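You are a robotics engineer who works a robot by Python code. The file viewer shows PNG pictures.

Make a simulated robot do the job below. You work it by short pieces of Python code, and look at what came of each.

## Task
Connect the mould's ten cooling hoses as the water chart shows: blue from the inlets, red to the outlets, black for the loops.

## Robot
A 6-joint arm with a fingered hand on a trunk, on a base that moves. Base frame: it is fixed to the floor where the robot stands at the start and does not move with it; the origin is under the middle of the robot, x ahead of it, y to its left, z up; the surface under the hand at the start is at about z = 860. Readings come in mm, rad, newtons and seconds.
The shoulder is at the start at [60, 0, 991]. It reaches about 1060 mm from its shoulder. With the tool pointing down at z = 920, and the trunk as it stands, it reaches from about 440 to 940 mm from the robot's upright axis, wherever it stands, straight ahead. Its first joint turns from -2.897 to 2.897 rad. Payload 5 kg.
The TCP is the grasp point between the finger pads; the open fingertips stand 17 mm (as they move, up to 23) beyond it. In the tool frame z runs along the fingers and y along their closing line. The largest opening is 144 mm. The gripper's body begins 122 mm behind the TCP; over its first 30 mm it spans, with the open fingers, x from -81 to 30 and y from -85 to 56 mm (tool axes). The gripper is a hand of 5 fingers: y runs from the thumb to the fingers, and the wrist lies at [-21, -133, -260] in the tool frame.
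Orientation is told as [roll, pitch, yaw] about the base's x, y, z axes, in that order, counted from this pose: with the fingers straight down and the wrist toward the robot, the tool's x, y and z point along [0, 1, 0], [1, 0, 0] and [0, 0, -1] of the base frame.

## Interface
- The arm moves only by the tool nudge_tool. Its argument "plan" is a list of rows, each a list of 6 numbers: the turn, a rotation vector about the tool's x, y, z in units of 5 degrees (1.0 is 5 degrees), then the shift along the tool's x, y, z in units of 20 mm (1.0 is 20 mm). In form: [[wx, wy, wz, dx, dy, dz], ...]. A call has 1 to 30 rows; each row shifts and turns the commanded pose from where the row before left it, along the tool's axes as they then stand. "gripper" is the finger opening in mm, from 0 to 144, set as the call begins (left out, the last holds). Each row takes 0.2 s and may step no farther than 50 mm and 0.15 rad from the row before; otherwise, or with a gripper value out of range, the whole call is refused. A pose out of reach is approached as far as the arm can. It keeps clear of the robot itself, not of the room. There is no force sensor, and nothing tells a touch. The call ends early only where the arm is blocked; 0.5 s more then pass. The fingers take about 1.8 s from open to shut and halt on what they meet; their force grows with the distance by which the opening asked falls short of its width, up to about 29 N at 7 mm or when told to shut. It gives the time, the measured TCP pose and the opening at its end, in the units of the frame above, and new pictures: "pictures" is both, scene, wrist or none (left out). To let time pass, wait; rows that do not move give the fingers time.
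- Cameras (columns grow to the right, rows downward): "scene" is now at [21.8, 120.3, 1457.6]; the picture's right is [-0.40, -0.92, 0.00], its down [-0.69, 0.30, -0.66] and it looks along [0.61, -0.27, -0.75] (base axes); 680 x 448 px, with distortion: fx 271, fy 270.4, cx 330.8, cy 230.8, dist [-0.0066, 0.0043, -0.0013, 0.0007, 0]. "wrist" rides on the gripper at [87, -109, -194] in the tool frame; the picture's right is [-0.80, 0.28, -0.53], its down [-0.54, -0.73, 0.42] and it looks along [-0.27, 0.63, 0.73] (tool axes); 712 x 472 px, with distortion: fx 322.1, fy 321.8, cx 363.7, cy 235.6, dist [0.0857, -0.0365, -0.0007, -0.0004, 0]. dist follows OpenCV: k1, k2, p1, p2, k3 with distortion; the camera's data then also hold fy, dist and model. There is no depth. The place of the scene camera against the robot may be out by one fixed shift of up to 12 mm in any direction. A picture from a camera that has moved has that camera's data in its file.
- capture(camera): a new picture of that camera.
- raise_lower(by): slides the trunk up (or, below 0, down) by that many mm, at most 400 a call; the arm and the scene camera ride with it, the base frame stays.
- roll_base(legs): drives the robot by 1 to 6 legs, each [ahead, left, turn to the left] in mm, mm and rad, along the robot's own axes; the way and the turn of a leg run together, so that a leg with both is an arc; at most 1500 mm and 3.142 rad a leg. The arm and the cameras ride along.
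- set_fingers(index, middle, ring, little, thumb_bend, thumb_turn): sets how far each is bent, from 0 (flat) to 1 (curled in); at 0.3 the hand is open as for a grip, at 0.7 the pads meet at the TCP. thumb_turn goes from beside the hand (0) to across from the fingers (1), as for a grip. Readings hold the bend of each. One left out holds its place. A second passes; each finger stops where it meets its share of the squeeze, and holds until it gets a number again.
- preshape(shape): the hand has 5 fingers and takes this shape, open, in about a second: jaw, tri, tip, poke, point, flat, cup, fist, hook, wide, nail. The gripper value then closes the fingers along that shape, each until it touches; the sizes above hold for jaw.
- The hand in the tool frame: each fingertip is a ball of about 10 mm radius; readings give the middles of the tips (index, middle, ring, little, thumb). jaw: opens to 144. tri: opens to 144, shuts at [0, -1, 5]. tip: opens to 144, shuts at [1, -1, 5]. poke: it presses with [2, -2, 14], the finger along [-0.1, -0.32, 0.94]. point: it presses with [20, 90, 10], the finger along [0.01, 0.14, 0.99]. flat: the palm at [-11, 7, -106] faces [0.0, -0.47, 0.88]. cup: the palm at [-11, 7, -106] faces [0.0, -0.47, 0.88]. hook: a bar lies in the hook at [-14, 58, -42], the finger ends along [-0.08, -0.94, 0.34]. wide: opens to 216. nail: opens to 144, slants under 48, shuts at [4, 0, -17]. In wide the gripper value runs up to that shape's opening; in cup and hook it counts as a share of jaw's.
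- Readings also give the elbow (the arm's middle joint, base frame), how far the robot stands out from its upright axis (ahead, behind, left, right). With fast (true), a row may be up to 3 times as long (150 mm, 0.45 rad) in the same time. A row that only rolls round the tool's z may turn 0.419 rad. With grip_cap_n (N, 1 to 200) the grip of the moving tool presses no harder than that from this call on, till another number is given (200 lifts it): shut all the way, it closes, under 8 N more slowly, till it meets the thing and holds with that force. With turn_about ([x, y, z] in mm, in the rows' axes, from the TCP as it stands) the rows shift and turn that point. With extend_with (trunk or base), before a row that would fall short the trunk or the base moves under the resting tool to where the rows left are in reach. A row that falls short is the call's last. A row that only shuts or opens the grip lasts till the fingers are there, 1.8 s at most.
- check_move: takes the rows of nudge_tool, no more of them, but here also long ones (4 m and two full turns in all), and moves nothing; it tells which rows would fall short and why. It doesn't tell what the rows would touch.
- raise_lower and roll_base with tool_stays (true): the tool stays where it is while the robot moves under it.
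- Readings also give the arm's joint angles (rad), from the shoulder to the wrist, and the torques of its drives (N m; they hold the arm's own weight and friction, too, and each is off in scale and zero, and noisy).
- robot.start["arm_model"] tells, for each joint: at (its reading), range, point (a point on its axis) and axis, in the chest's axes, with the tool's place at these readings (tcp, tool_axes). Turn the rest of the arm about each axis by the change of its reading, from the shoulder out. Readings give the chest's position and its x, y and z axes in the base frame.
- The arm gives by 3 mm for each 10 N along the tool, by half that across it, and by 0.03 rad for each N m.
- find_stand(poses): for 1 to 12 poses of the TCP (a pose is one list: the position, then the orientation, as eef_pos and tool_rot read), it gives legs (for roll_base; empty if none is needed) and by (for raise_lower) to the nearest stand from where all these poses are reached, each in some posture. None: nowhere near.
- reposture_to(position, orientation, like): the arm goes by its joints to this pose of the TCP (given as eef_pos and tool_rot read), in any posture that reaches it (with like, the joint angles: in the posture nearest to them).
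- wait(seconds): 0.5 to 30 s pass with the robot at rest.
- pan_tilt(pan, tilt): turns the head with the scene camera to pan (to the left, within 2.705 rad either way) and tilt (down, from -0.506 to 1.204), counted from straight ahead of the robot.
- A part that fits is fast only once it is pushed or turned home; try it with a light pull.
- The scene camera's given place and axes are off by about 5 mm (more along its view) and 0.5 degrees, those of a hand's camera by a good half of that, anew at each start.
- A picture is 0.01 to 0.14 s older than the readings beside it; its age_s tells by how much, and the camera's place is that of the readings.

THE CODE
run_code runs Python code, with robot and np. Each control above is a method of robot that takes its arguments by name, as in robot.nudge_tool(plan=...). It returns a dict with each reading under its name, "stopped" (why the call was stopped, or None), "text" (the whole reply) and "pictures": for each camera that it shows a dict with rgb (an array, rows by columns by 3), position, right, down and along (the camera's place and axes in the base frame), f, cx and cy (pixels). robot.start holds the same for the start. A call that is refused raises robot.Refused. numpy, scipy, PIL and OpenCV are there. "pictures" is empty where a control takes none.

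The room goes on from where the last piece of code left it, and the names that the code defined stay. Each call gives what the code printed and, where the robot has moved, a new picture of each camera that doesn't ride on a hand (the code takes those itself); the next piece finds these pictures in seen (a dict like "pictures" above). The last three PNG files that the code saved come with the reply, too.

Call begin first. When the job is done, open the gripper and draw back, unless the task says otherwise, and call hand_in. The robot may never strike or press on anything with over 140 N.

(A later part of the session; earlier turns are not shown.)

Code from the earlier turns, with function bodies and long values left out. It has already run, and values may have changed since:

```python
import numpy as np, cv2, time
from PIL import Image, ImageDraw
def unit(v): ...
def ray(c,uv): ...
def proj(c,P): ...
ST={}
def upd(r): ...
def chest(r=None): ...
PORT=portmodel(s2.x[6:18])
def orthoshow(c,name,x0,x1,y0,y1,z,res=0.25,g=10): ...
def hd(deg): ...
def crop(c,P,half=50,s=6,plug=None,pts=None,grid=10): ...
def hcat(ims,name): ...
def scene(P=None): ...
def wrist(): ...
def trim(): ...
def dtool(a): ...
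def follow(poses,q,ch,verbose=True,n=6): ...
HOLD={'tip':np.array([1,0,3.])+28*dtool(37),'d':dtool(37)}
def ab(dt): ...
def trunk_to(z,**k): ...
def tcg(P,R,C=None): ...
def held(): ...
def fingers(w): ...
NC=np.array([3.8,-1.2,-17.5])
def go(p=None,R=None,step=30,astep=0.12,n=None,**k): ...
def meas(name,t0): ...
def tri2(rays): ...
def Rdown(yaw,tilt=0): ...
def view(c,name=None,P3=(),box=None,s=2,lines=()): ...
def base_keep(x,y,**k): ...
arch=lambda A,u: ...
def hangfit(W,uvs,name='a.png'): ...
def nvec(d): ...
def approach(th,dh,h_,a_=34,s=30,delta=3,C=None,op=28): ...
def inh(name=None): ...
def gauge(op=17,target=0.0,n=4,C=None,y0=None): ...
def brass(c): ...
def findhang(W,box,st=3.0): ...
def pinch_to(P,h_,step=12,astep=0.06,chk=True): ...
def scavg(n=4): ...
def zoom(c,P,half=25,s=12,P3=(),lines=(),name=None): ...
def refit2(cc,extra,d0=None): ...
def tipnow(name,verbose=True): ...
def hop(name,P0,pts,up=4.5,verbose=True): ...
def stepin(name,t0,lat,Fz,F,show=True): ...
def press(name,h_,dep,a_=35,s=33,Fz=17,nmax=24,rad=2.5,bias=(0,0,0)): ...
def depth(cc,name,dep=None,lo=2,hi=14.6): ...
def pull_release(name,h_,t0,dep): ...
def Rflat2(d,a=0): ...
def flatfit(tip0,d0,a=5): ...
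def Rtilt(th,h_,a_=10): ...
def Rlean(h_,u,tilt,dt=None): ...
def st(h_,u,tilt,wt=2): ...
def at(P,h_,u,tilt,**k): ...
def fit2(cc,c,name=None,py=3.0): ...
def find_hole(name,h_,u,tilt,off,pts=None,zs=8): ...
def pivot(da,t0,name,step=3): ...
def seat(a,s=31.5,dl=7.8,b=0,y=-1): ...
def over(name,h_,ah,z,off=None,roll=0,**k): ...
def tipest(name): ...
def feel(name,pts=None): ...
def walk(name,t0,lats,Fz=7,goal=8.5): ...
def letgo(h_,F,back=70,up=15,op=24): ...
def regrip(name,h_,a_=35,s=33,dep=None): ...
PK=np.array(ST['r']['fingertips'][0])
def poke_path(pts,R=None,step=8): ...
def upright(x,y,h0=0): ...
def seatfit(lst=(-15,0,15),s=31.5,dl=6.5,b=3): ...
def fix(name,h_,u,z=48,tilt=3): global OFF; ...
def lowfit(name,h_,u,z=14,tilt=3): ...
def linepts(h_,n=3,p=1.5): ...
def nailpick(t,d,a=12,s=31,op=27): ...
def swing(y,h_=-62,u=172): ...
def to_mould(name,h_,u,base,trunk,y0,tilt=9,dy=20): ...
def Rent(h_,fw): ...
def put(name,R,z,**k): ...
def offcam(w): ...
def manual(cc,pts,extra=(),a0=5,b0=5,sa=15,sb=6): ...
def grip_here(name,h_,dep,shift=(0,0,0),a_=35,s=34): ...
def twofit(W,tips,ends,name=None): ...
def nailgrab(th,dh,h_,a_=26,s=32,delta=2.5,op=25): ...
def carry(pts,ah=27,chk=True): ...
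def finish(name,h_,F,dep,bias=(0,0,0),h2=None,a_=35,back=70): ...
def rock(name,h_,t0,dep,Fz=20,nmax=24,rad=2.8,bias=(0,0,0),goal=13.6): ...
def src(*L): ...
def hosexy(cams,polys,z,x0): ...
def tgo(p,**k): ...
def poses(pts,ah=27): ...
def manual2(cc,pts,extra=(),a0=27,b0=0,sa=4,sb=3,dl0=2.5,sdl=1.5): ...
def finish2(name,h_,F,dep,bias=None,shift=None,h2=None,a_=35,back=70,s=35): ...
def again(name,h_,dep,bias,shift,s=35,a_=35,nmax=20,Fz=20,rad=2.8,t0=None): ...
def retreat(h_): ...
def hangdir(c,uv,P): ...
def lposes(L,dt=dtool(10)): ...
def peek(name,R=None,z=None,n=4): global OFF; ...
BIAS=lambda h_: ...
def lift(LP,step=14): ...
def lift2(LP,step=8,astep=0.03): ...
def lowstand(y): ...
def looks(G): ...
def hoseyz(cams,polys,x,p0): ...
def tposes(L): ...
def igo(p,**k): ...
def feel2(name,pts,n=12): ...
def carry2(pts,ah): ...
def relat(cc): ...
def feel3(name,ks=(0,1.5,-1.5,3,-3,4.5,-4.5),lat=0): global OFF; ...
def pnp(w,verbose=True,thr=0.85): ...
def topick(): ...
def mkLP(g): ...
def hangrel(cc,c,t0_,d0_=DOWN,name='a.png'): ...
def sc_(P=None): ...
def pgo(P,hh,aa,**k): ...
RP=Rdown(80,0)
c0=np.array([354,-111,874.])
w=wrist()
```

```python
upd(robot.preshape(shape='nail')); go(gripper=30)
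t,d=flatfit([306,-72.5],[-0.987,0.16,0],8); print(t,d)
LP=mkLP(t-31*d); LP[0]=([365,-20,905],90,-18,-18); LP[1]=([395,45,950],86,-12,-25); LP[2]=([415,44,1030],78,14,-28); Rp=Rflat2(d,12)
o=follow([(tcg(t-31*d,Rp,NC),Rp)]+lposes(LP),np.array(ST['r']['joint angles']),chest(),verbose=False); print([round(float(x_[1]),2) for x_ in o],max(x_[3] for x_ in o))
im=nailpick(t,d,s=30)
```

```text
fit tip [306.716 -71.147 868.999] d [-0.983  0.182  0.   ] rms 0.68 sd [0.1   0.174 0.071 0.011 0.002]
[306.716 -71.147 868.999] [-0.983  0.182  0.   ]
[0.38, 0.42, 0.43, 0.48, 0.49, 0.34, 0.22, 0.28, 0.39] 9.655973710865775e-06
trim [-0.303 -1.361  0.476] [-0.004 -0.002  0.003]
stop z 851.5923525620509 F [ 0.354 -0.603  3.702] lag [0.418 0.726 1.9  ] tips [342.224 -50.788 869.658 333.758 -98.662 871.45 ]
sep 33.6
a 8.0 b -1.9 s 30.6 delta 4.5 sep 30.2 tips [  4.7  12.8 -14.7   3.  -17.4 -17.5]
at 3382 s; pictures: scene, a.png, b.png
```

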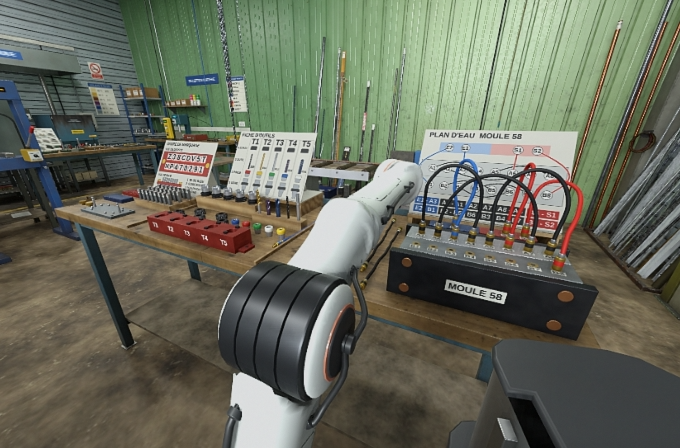

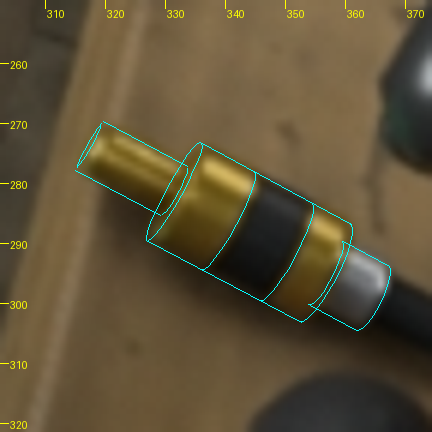

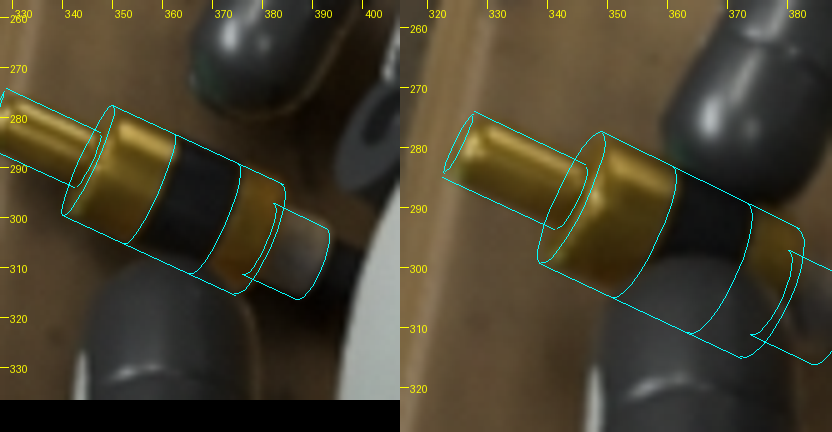

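```python
c=scene(np.array([450,-30,1080.])); lift(LP)
```

```text
90 sep 30.2 | 86 sep 30.2 | 78 sep 27.2 | 72 sep 27.2 | 68 sep 28.8 | 61 sep 29.0 | 48 sep 29.1 | 44 sep 28.8 | 
in hand: tip [34.767  0.828 -4.142] a 11.9 b 3.1 s 33.1 off [-1.391  0.224  6.563] lean [-35.1 -23.6]
at 3401 s; pictures: scene, a.png, b.png
```

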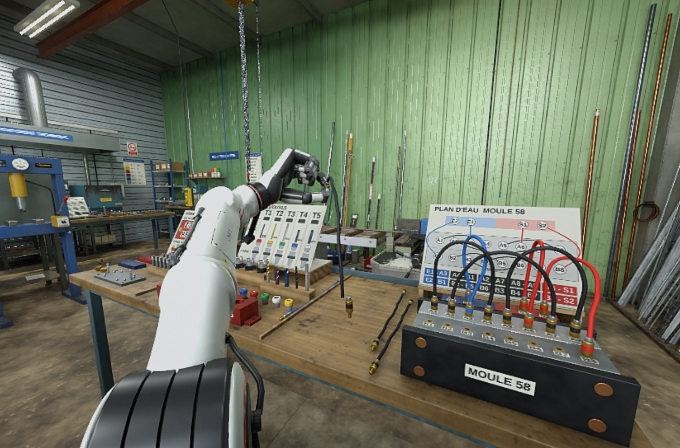

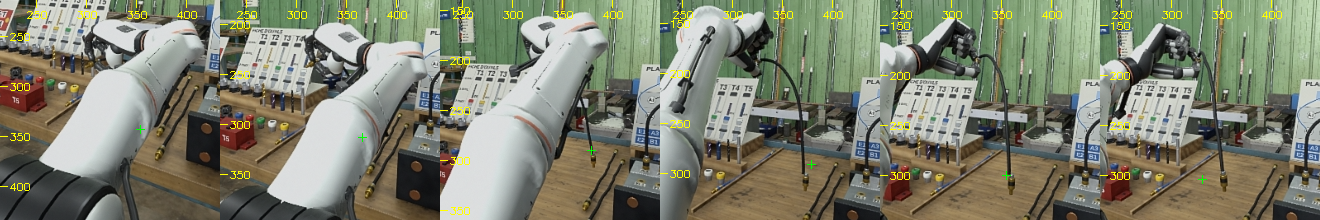

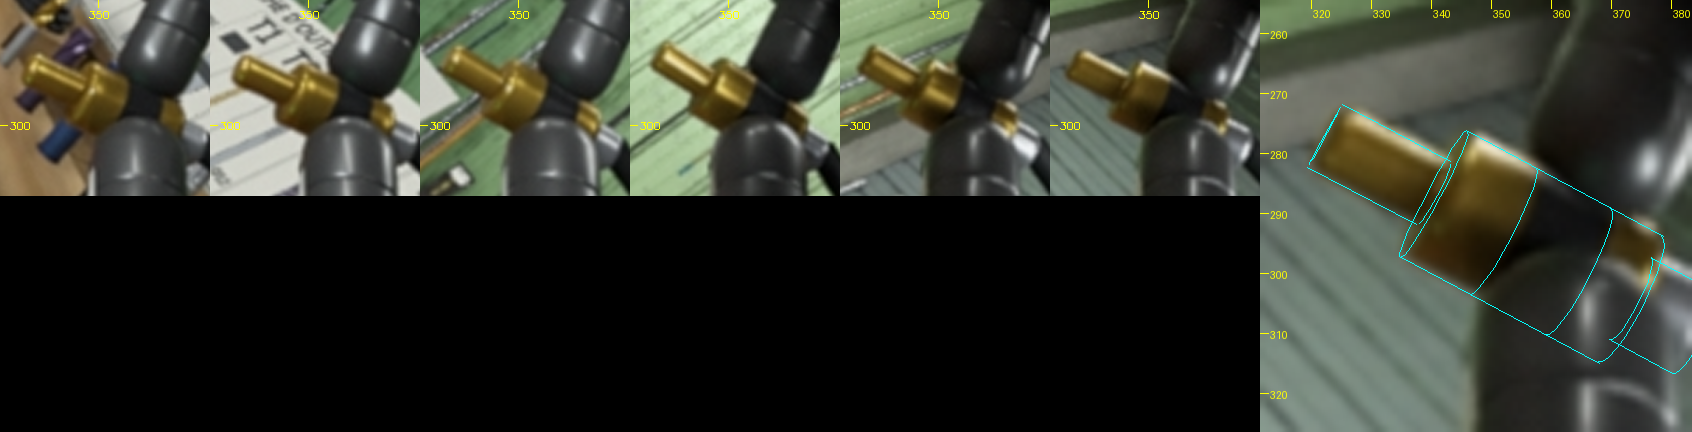

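```python
def side(steps,h_=-62):
    ims=[]; ims2=[]
    for P,hh,rho,tilt in steps:
        at(P,hh,hh+rho,tilt,step=10,astep=0.035); print(tilt,rho,'sep %.1f'%held(),end=' ')
        a0=ab(HOLD['d'])[0]; w,im=seatfit(np.arange(a0-16,a0+25,4),s=33,dl=7); ims2.append(im.resize((330,330)))
        c=scene(); ims.append(zoom(c,np.array(P)+[0,-50,-110],110,1.5,[np.array(P)+165*hd(k)+[0,0,-230] for k in (-120,-150,-180)]))
        if ab(HOLD['d'])[0]>a0+9 and ab(HOLD['d'])[0]>28: print('pivoting'); break
    hcat(ims,'a.png'); hcat(ims2,'b.png')
side([([470,25,1235],-60,-100,36),([440,10,1200],-62,-102,26),([400,-10,1175],-62,-102,20)])
```

```text
36 -100 sep 28.3 in hand: tip [34.683  2.19  -2.43 ] a 14.3 b 4.7 s 33.8 off [-1.774  0.642  6.756] lean [-33.9 -10. ]
26 -102 sep 28.3 in hand: tip [34.996  1.474 -3.431] a 11.5 b 3.5 s 33.5 off [-1.548  0.647  7.382] lean [-22.   -8.9]
20 -102 sep 28.3 in hand: tip [34.901  1.756 -2.918] a 12.9 b 4.6 s 33.7 off [-1.643  0.262  7.058] lean [-20.3  -4.5]
at 3414 s; pictures: scene, a.png, b.png
```

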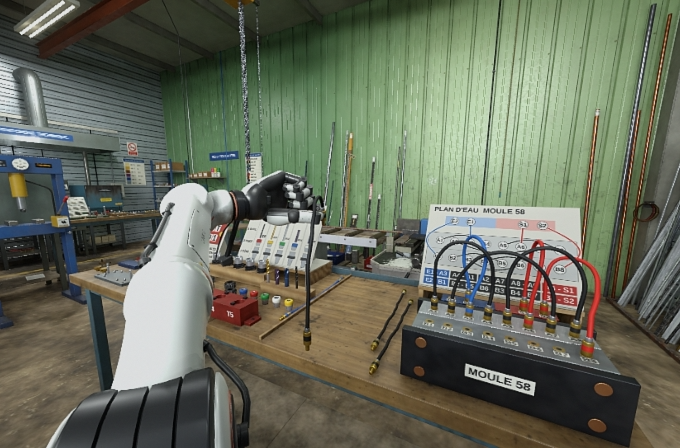

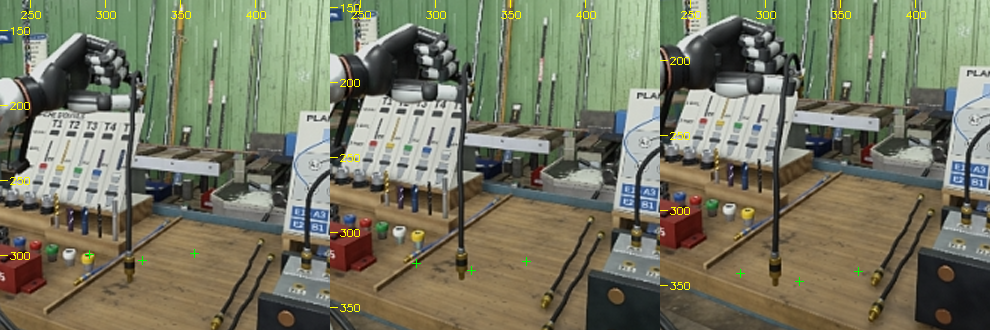

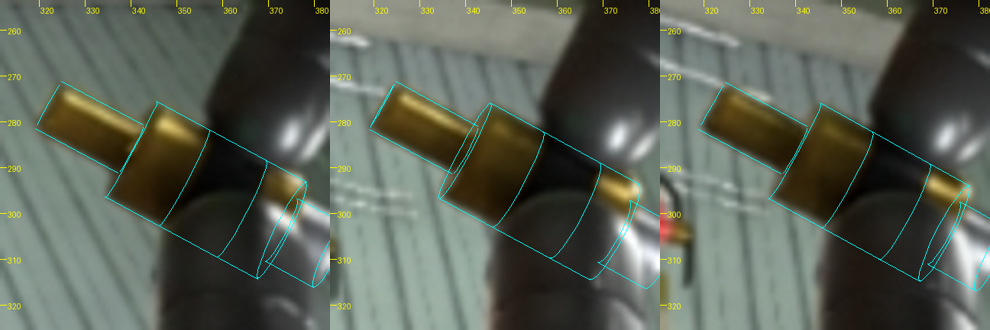

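```python
base_keep(-175,-745); print(ST['r']['robot x, y, heading'], ST['r']['eef_pos'], held())
c=scene([420,-480,1040]); print(c['position'])
w=wrist(); t=w['p']+w['R']@HOLD['tip']; print(t, w['R']@HOLD['d'])
view(c,s=2).save('a.png'); view(w,s=1.5).save('b.png')
```

```text
[-171.9, -743.3, 1.838] [359.1, -476.0, 1207.4] 28.3
[-213.527 -798.347 1262.911]
[ 365.599 -465.195 1175.115] [ 0.353  0.08  -0.932]
at 3419 s; pictures: scene, a.png, b.png
```

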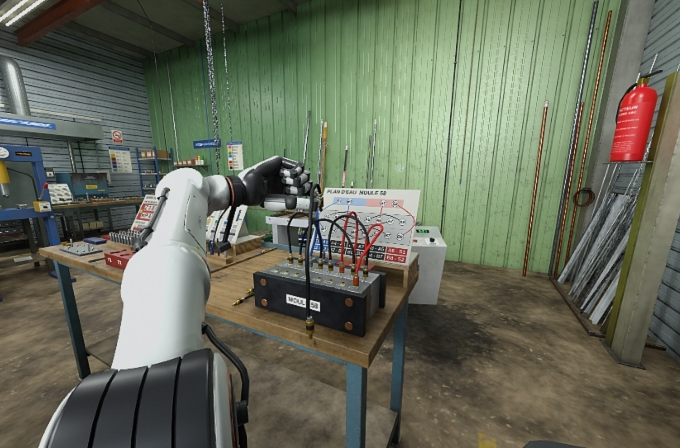

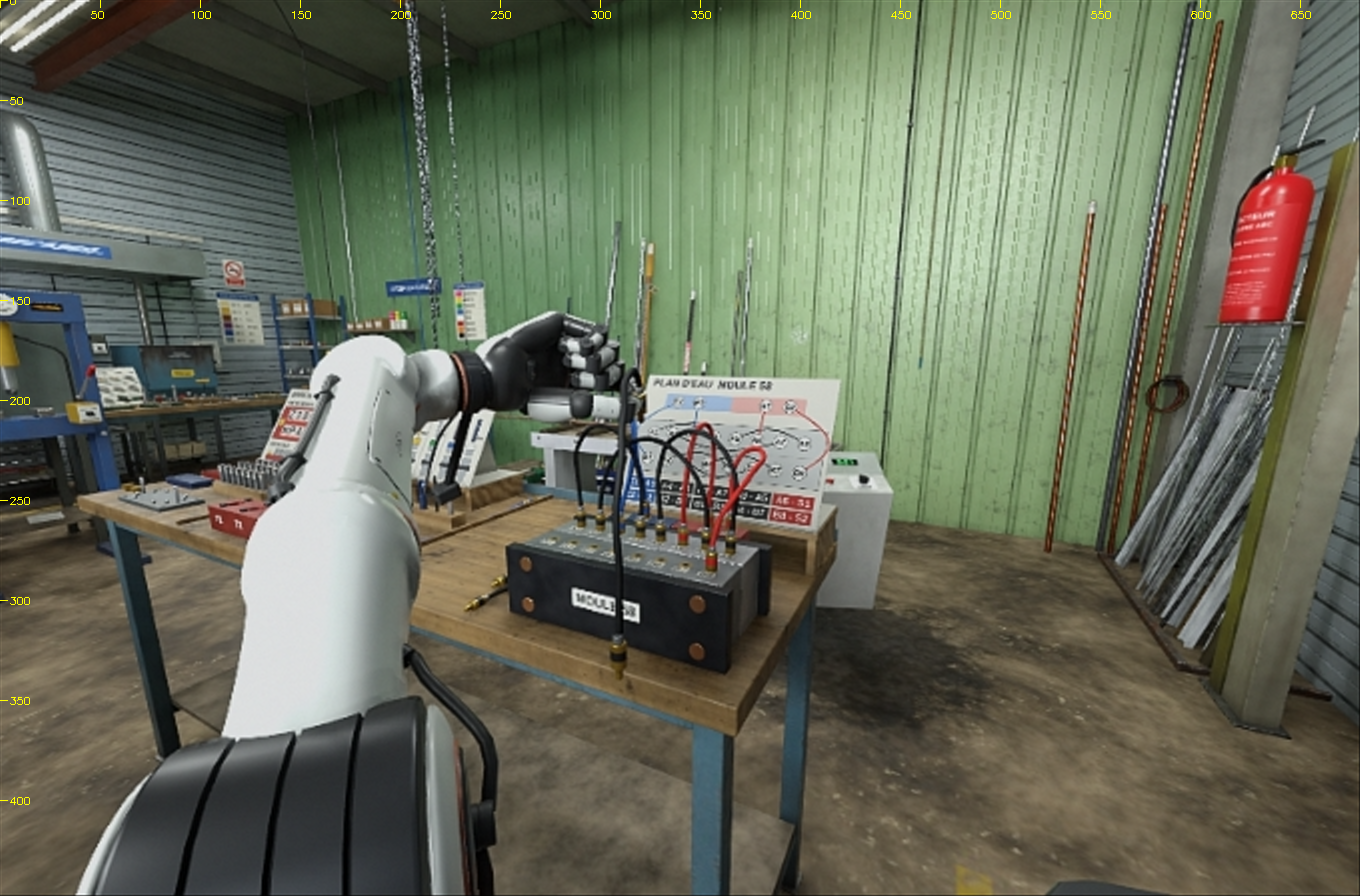

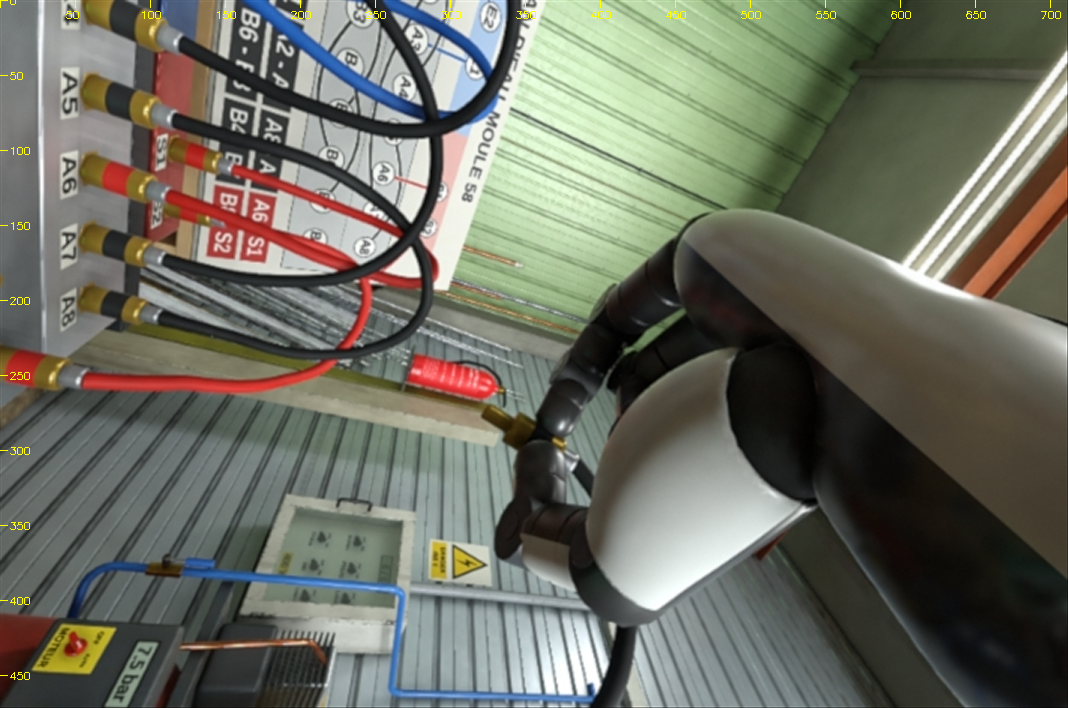

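```python
name='B7'; P=PORT[name]
R=Rlean(-62,-164,20); p=P+[0,0,20]-R@HOLD['tip']; print('cam at',p+R@np.array([87,-109,-194]))
R=Rlean(-62,-164,0); p=P+[0,0,0]-R@HOLD['tip']; print('cam at',p+R@np.array([87,-109,-194]))
side([([400,-490,1110],-62,-102,20),([418,-499,1050],-62,-102,20)])
```

```text
cam at [ 239.471 -377.306  938.9  ]
cam at [ 230.904 -379.762  971.236]
20 -102 sep 27.1 in hand: tip [ 39.173  -1.411 -15.227] a 29.2 b -1.9 s 32.0 off [  7.481   0.85  -13.322] lean [-20.1  11.8]
pivoting
at 3427 s; pictures: scene, a.png, b.png
```

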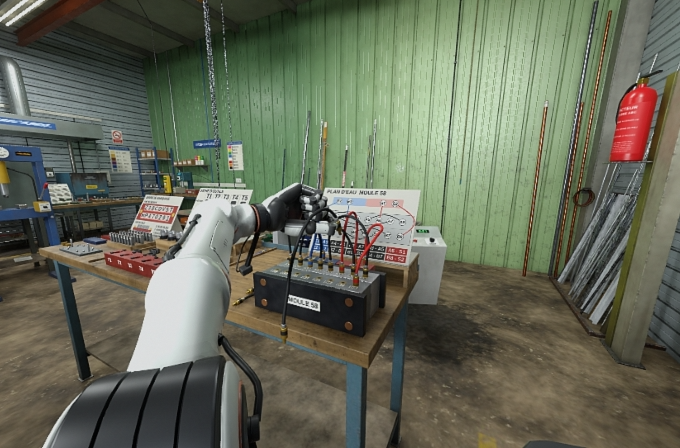

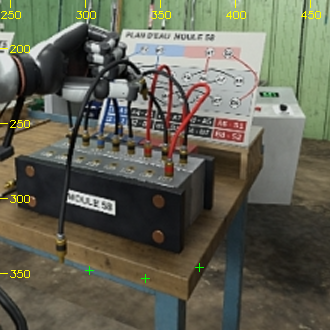

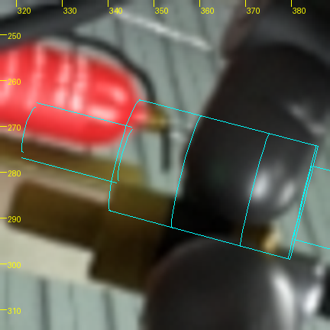

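```python
w=wrist(); c=scavg(3); print(held(), ST['r']['eef_pos'])
hcat([view(w,box=(290,230,450,400),s=4),zoom(c,[400,-500,1060],130,2.6,[])],'a.png'); view(w,s=1.5).save('b.png')
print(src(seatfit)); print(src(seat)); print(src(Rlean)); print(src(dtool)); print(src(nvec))
```

```text
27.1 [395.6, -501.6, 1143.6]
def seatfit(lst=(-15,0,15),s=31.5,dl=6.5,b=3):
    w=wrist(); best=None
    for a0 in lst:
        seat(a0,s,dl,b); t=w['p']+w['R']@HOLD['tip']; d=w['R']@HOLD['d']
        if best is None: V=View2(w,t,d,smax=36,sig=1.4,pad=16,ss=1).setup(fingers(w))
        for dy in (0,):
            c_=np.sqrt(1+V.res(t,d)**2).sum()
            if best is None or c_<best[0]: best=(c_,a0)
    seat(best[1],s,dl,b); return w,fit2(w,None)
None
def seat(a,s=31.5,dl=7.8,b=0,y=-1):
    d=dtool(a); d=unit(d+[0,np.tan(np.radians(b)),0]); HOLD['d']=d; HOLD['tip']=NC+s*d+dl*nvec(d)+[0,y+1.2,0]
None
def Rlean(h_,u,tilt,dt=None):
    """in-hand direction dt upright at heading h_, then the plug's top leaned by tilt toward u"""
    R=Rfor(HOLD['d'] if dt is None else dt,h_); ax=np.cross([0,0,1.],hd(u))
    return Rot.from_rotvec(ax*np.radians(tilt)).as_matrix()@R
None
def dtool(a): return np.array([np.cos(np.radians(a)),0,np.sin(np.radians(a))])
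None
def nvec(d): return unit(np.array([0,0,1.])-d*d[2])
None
at 3427 s; pictures: a.png, b.png
```

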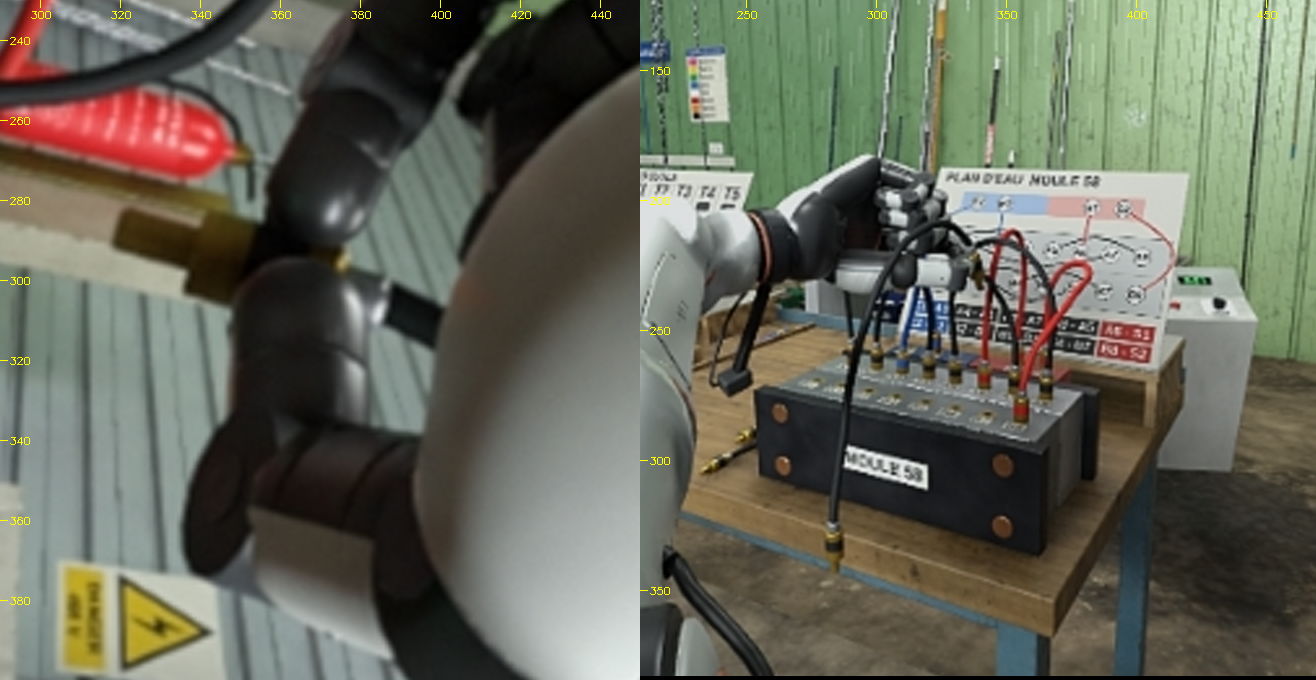

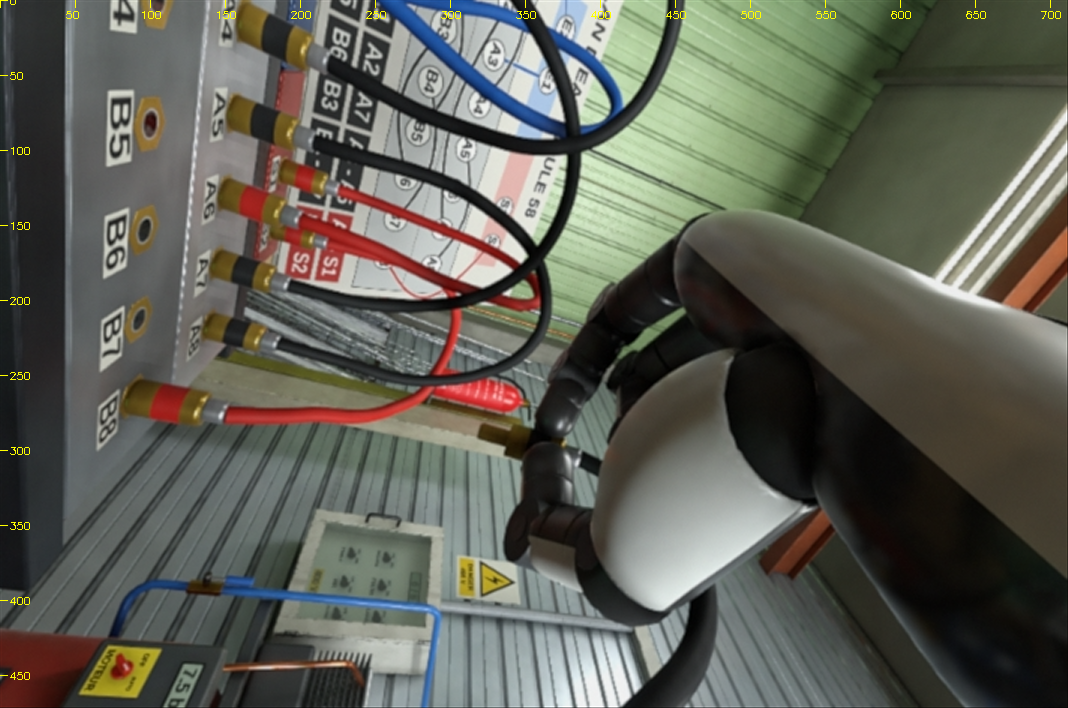

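```python
cc=pnp(w) or w
t,d=manual2(cc,[(0,(319.5,286.5)),(14.2,(338.5,293.5))],a0=30,b0=0,sa=12,sb=5,dl0=7.3,sdl=3)
print(t,d,[proj(cc,t-s*d).round(1) for s in (47,58)])
hcat([crop(cc,t-25*d,45,6,(t,d)),zoom(c,t-25*d,24,12,[t,t-14*d,t-49*d])],'a.png')
# free plug
r=ray(c,(283.5,340)); o=c['position']
for k in (450,500,550,600,650): 
    q=o+k*r; print(k,q.round(0),np.linalg.norm((q-t)[:2]).round(0),np.degrees(np.arctan2(*(q-t)[1::-1])).round(0))
```

```text
pnp 3 B5 B6 B7 shift [ 1.162 -1.265 -0.441] rot [ 0.638 -0.025 -0.463] rms 0.10
a,b,s,delta,y [25.   0.6 34.6 10.  -1.2]
[ 404.119 -501.411 1111.758] [ 0.359 -0.12  -0.925] [array([382.9, 309. ]), array([398. , 314.5])]
450 [  79. -563. 1015.] 331.0 -169.0
500 [ 112. -537.  988.] 294.0 -173.0
550 [ 144. -510.  960.] 260.0 -178.0
600 [ 177. -484.  933.] 228.0 176.0
650 [ 209. -458.  905.] 200.0 167.0
at 3427 s; pictures: a.png
```

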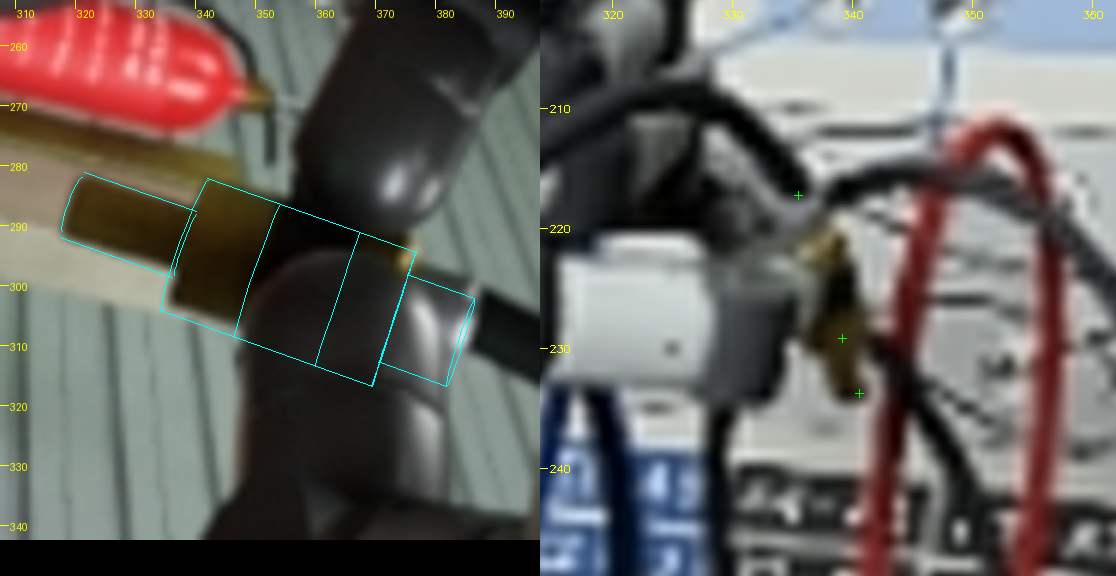

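```python
t,d=manual2(cc,[(0,(319.5,286.5)),(14.2,(338.5,293.5)),(47,(384.5,309.3))],[(c,4,339.3)],a0=27,b0=0,sa=12,sb=5,dl0=7.3,sdl=2)
def look1(n=2):
    w=wrist(); cc=pnp(w,False) or offcam(w); c=scavg(n); t=cc['p']+cc['R']@HOLD['tip']; d=cc['R']@HOLD['d']
    hcat([crop(cc,t-25*d,45,6,(t,d)),zoom(c,t+[0,0,-30],130,2.2,[t]+[t+175*hd(k)+[0,0,-210] for k in (-150,-180)])],'a.png'); print('tip',t.round(1),'d',d.round(2),'sep %.1f'%held()); return cc,c
at([414,-499,1065],-64,-162,21,step=6,astep=0.02); cc,c=look1()
```

```text
a,b,s,delta,y [24.6  0.1 34.   7.8 -2.2]
tip [ 414.9 -500.2 1064.6] d [ 0.34  0.11 -0.93] sep 26.6
at 3431 s; pictures: scene, a.png
```

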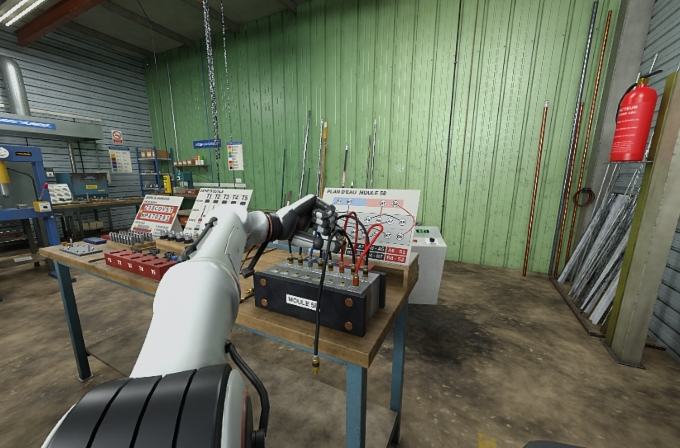

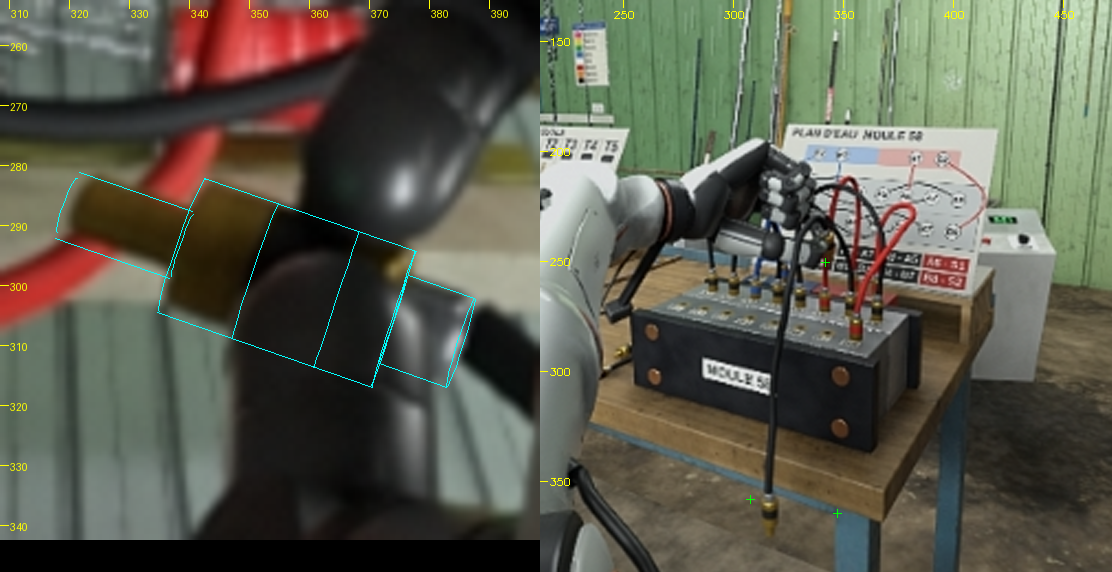

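```python
OFF=(cc['p']+cc['R']@HOLD['tip'])-(wrist()['p']+wrist()['R']@HOLD['tip']); print(OFF)
put(name,Rlean(-64,-160,16),22,step=7,astep=0.02); print(held())
cc,c=peek(name,Rlean(-64,-160,5),9)
print(held()); zoom(c,P+[-40,0,0],130,3,[]).save('b.png')
```

```text
[-0.07  -0.209 -0.681]
26.6
pnp: too few []
tip-port [0.5 0.1 8.7] lean [-4.4 -1.6] px [319.7 286.7] [338.9 293.4] scene col [np.float64(342.5), np.float64(342.5)] port col 342.4
26.6
at 3436 s; pictures: scene, a.png, b.png
```

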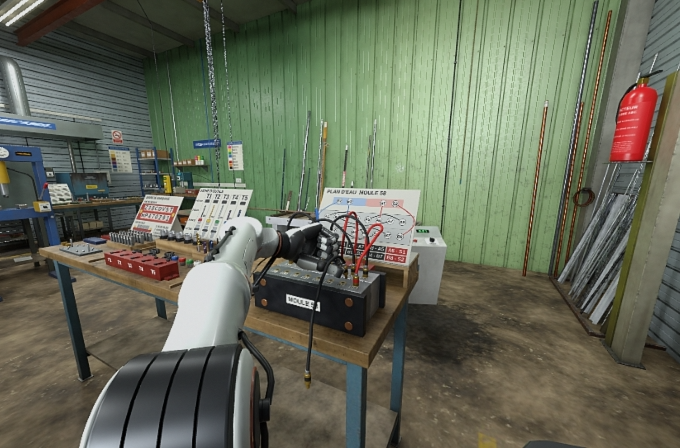

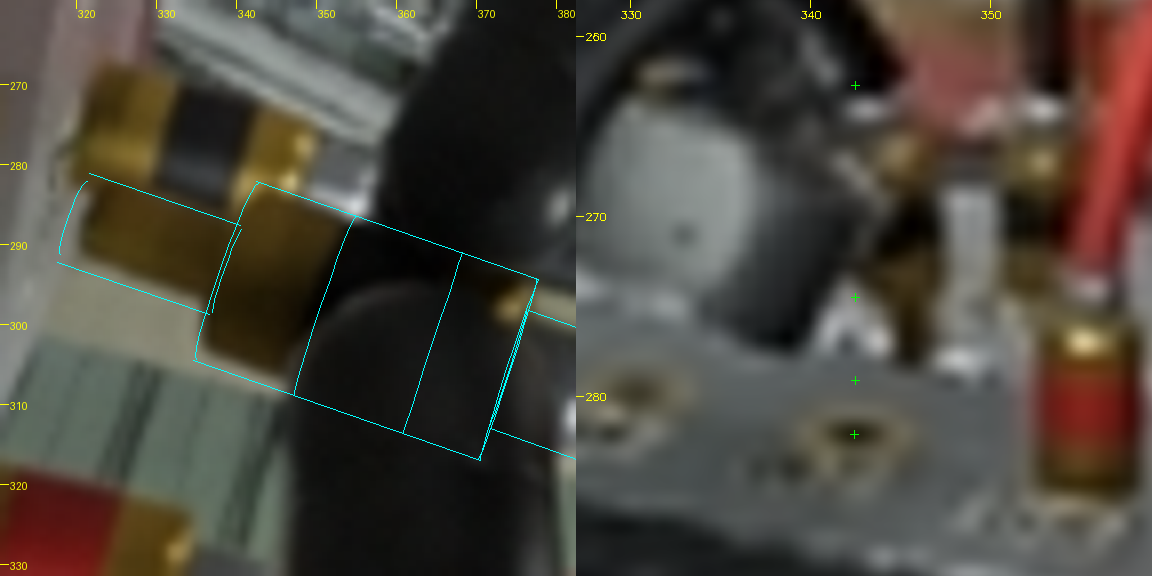

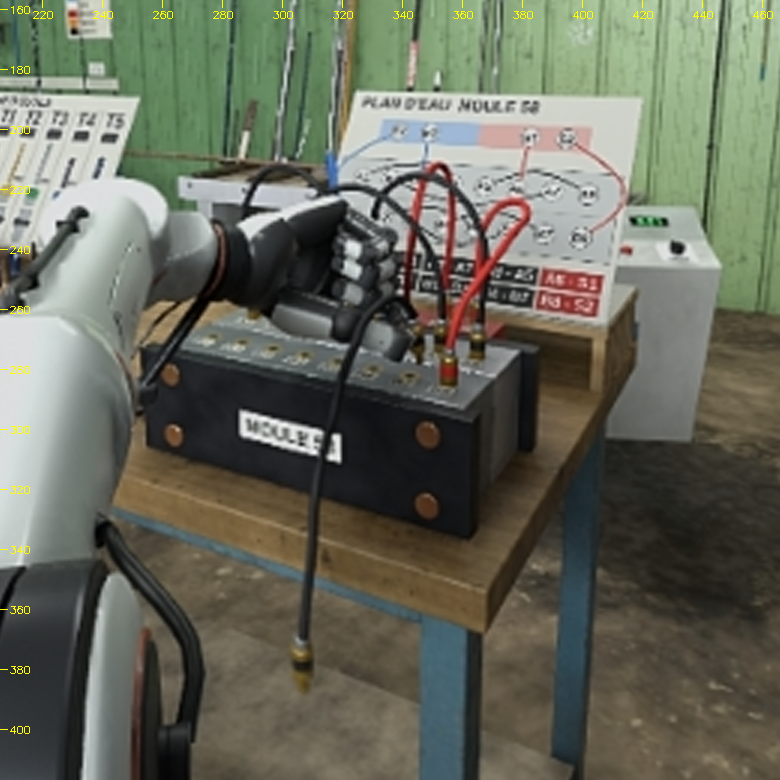

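```python
c=scavg(8); w=wrist(); cc=offcam(w)
print([ (k,proj(c,PORT[k]).round(1),proj(c,PORT[k]+[0,0,33]).round(1)) for k in ('A7','A8','B7','B8')])
im=view(c,box=(328,255,358,288),s=22)
a_=np.asarray(im).astype(float); im2=Image.fromarray((255*(a_/255)**0.6).astype(np.uint8))
hcat([im2,Image.fromarray((255*(np.asarray(view(w,box=(310,265,400,335),s=8)).astype(float)/255)**0.55).astype(np.uint8))],'a.png')
```

```text
[('A7', array([352.7, 273.8]), array([352.9, 263.3])), ('A8', array([364.7, 276. ]), array([365. , 265.3])), ('B7', array([342.4, 282.1]), array([342.5, 270.8])), ('B8', array([355.2, 284.7]), array([355.4, 273.2]))]
at 3436 s; pictures: a.png
```

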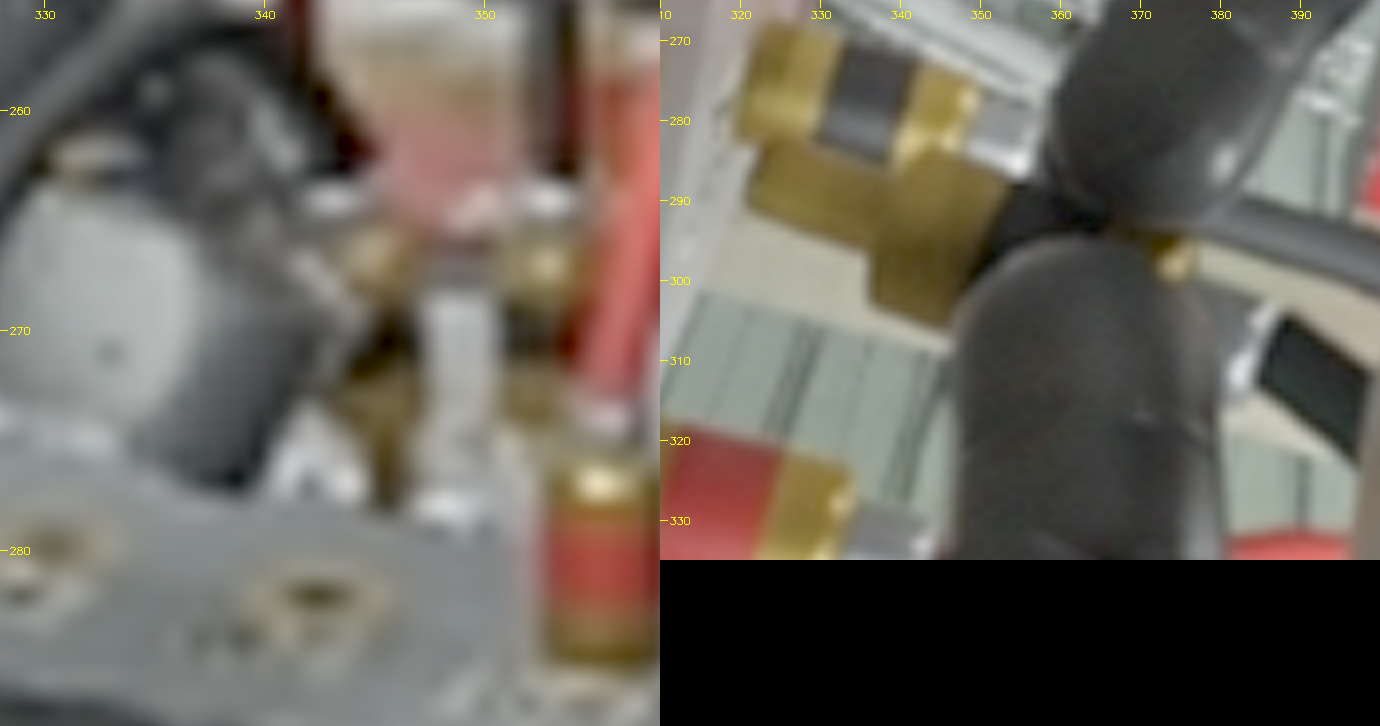

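```python
r=ST['r']; print([k for k in r.keys()])
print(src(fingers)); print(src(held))
print(NC, HOLD['tip'])
for uvw,uvs in [((321.7,287),(345.7,278.3)),((338.5,292.7),(345.4,274.5)),((384.5,308),(343.4,263.8))]:
    p=tri2(cc,uvw,c,uvs); print(p)
    q=p[0] if isinstance(p,tuple) else p
    print('tool',(cc['R'].T@(q-cc['p'])).round(1),'rel port',(q-P).round(1))
```

```text
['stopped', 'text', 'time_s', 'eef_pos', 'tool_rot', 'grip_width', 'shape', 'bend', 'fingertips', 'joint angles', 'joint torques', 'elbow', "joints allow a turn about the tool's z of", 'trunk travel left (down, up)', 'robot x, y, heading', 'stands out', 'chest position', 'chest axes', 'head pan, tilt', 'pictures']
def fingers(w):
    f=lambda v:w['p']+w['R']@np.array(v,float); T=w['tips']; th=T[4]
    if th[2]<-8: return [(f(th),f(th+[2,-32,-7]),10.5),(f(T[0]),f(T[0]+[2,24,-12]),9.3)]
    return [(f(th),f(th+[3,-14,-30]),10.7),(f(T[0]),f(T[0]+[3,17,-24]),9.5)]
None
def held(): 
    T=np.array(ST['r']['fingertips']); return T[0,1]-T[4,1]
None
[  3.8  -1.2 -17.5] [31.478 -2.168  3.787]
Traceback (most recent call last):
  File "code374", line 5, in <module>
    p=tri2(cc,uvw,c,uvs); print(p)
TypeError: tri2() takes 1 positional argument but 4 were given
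at 3436 s; pictures: none, as the robot has not moved
```

```python
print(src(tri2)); print(np.array(r['fingertips']))
def tri_(obs):
    A=np.zeros((3,3)); b=np.zeros(3)
    for k,uv in obs:
        d_=unit(ray(k,uv)); M=np.eye(3)-np.outer(d_,d_); A+=M; b+=M@np.array(k['position'])
    q=np.linalg.solve(A,b); return q,[np.round(proj(k,q)-uv,1) for k,uv in obs]
for uvw,uvs in [((321.7,287),(345.7,278.3)),((338.5,292.7),(345.4,274.5)),((384.5,308),(343.4,263.8))]:
    q,e=tri_([(cc,uvw),(c,uvs)]); print('tool',(cc['R'].T@(q-cc['p'])).round(1),'rel port',(q-P).round(1),e)
T=[cc['p']+cc['R']@np.array(v) for v in r['fingertips']]
print([proj(c,x).round(1) for x in T]); print([proj(cc,x).round(1) for x in T])
zoom(c,T[4],16,18,T).save('a.png')
```

```text
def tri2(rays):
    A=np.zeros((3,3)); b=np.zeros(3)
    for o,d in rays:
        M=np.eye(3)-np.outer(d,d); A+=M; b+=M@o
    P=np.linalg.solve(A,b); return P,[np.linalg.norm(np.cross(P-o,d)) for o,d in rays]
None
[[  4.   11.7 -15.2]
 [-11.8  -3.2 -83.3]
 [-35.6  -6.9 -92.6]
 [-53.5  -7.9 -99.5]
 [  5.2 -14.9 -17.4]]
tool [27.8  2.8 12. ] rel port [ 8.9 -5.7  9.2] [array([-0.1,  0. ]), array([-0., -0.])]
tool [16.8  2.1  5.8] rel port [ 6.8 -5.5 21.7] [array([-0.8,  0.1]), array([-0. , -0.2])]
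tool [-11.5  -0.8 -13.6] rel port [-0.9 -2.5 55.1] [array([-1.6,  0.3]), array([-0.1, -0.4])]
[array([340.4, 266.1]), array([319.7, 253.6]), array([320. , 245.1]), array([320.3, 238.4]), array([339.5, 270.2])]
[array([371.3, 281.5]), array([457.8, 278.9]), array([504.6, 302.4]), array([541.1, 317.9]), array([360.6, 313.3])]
at 3436 s; pictures: a.png
```

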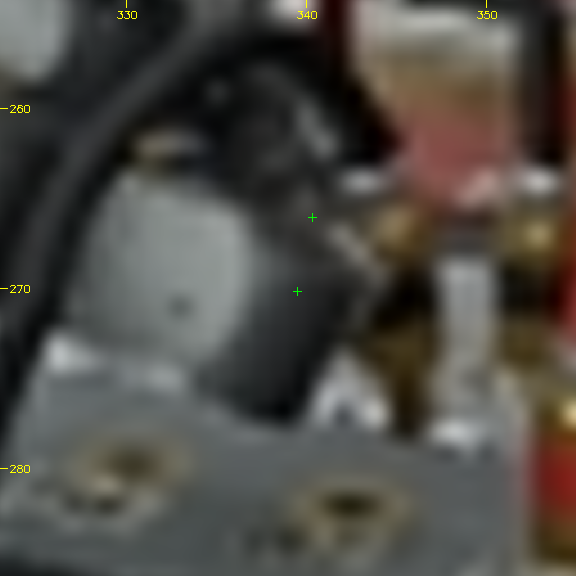

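```python
t,d=manual2(cc,[(0,(321.7,287)),(14.2,(338.5,292.7)),(47,(383.5,308))],[(c,2,345.7),(c,12,345.4),(c,37,344.5)],a0=33,b0=4,sa=8,sb=4,dl0=11,sdl=3)
print(HOLD['tip'],(t-P).round(1),d.round(3))
cc,c=peek(name,Rlean(-64,-165,3),6,n=6); print(held())
view(c,box=(328,258,358,291),s=22).save('b.png')
```

```text
a,b,s,delta,y [31.3  3.2 36.1 12.8  1.2]
[27.974  2.821 12.102] [ 8.9 -5.8  9. ] [ 0.176 -0.051 -0.983]
pnp 5 B3 B4 B5 B6 B7 shift [ 0.014 -1.687 -0.714] rot [ 0.942  0.107 -0.281] rms 0.11
tip-port [ 0.6 -0.1  6.3] lean [-2.8 -0.6] px [321.3 287. ] [339.4 293.1] scene col [np.float64(342.6), np.float64(342.5)] port col 342.4
26.6
at 3438 s; pictures: scene, a.png, b.png
```

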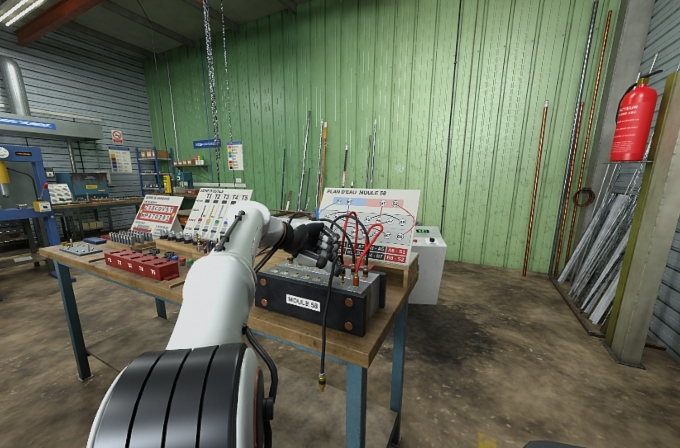

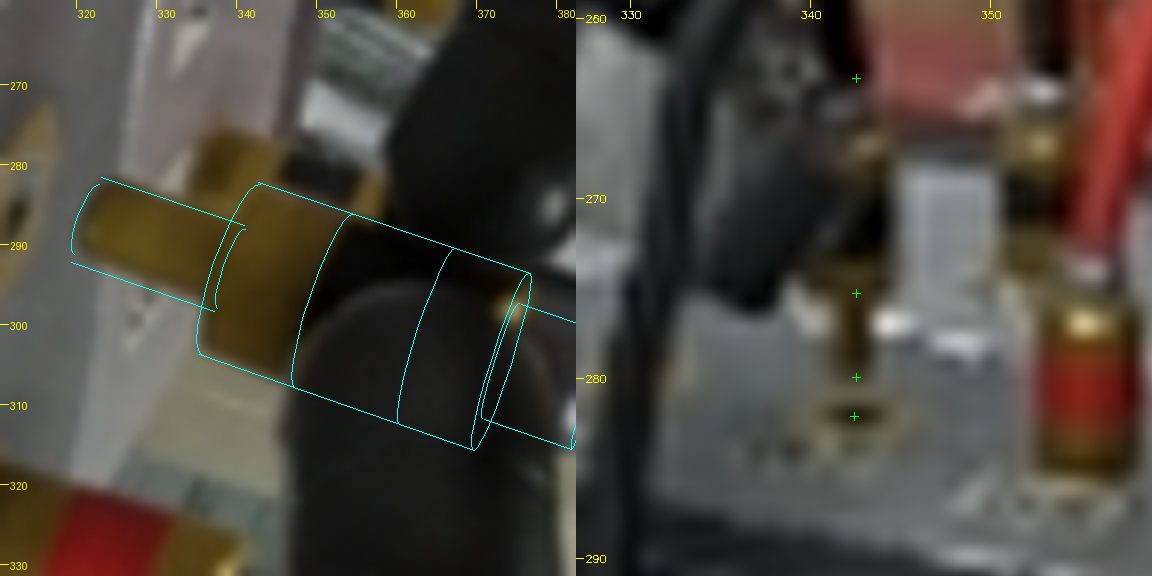

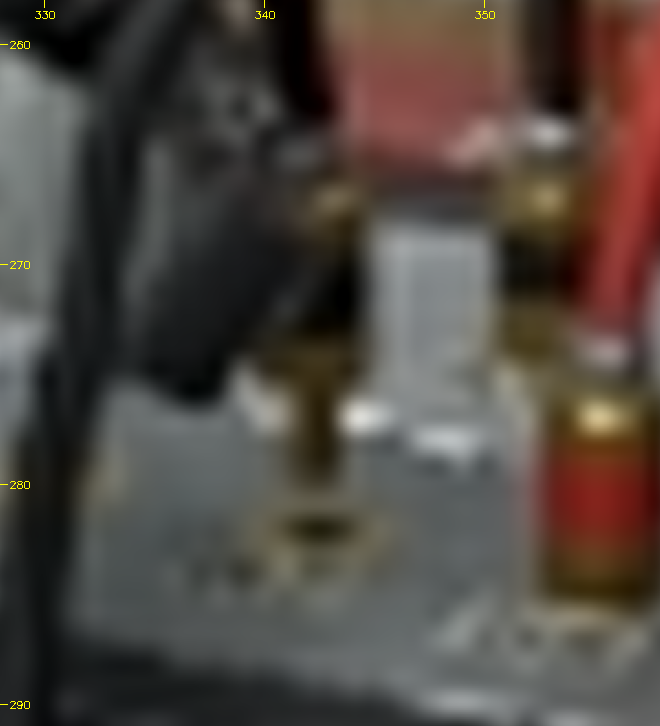

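```python
h=-64
put(name,Rlean(h,-165,1),5)
t0=feel2(name,linepts(h),6)
w=wrist(); cc=pnp(w,False) or offcam(w); t=cc['p']+cc['R']@HOLD['tip']; d=cc['R']@HOLD['d']; c=scavg(3)
hcat([crop(cc,t-20*d,36,7,(t,d)),zoom(c,P+[-40,0,0],110,2.5,[])],'a.png'); print(held())
```

```text
touch [-3.1 -1.7  2.1] [ 0.8 -0.9 -3.8] mean xy [ 0.7 -0.7]
26.7
at 3445 s; pictures: scene, a.png
```

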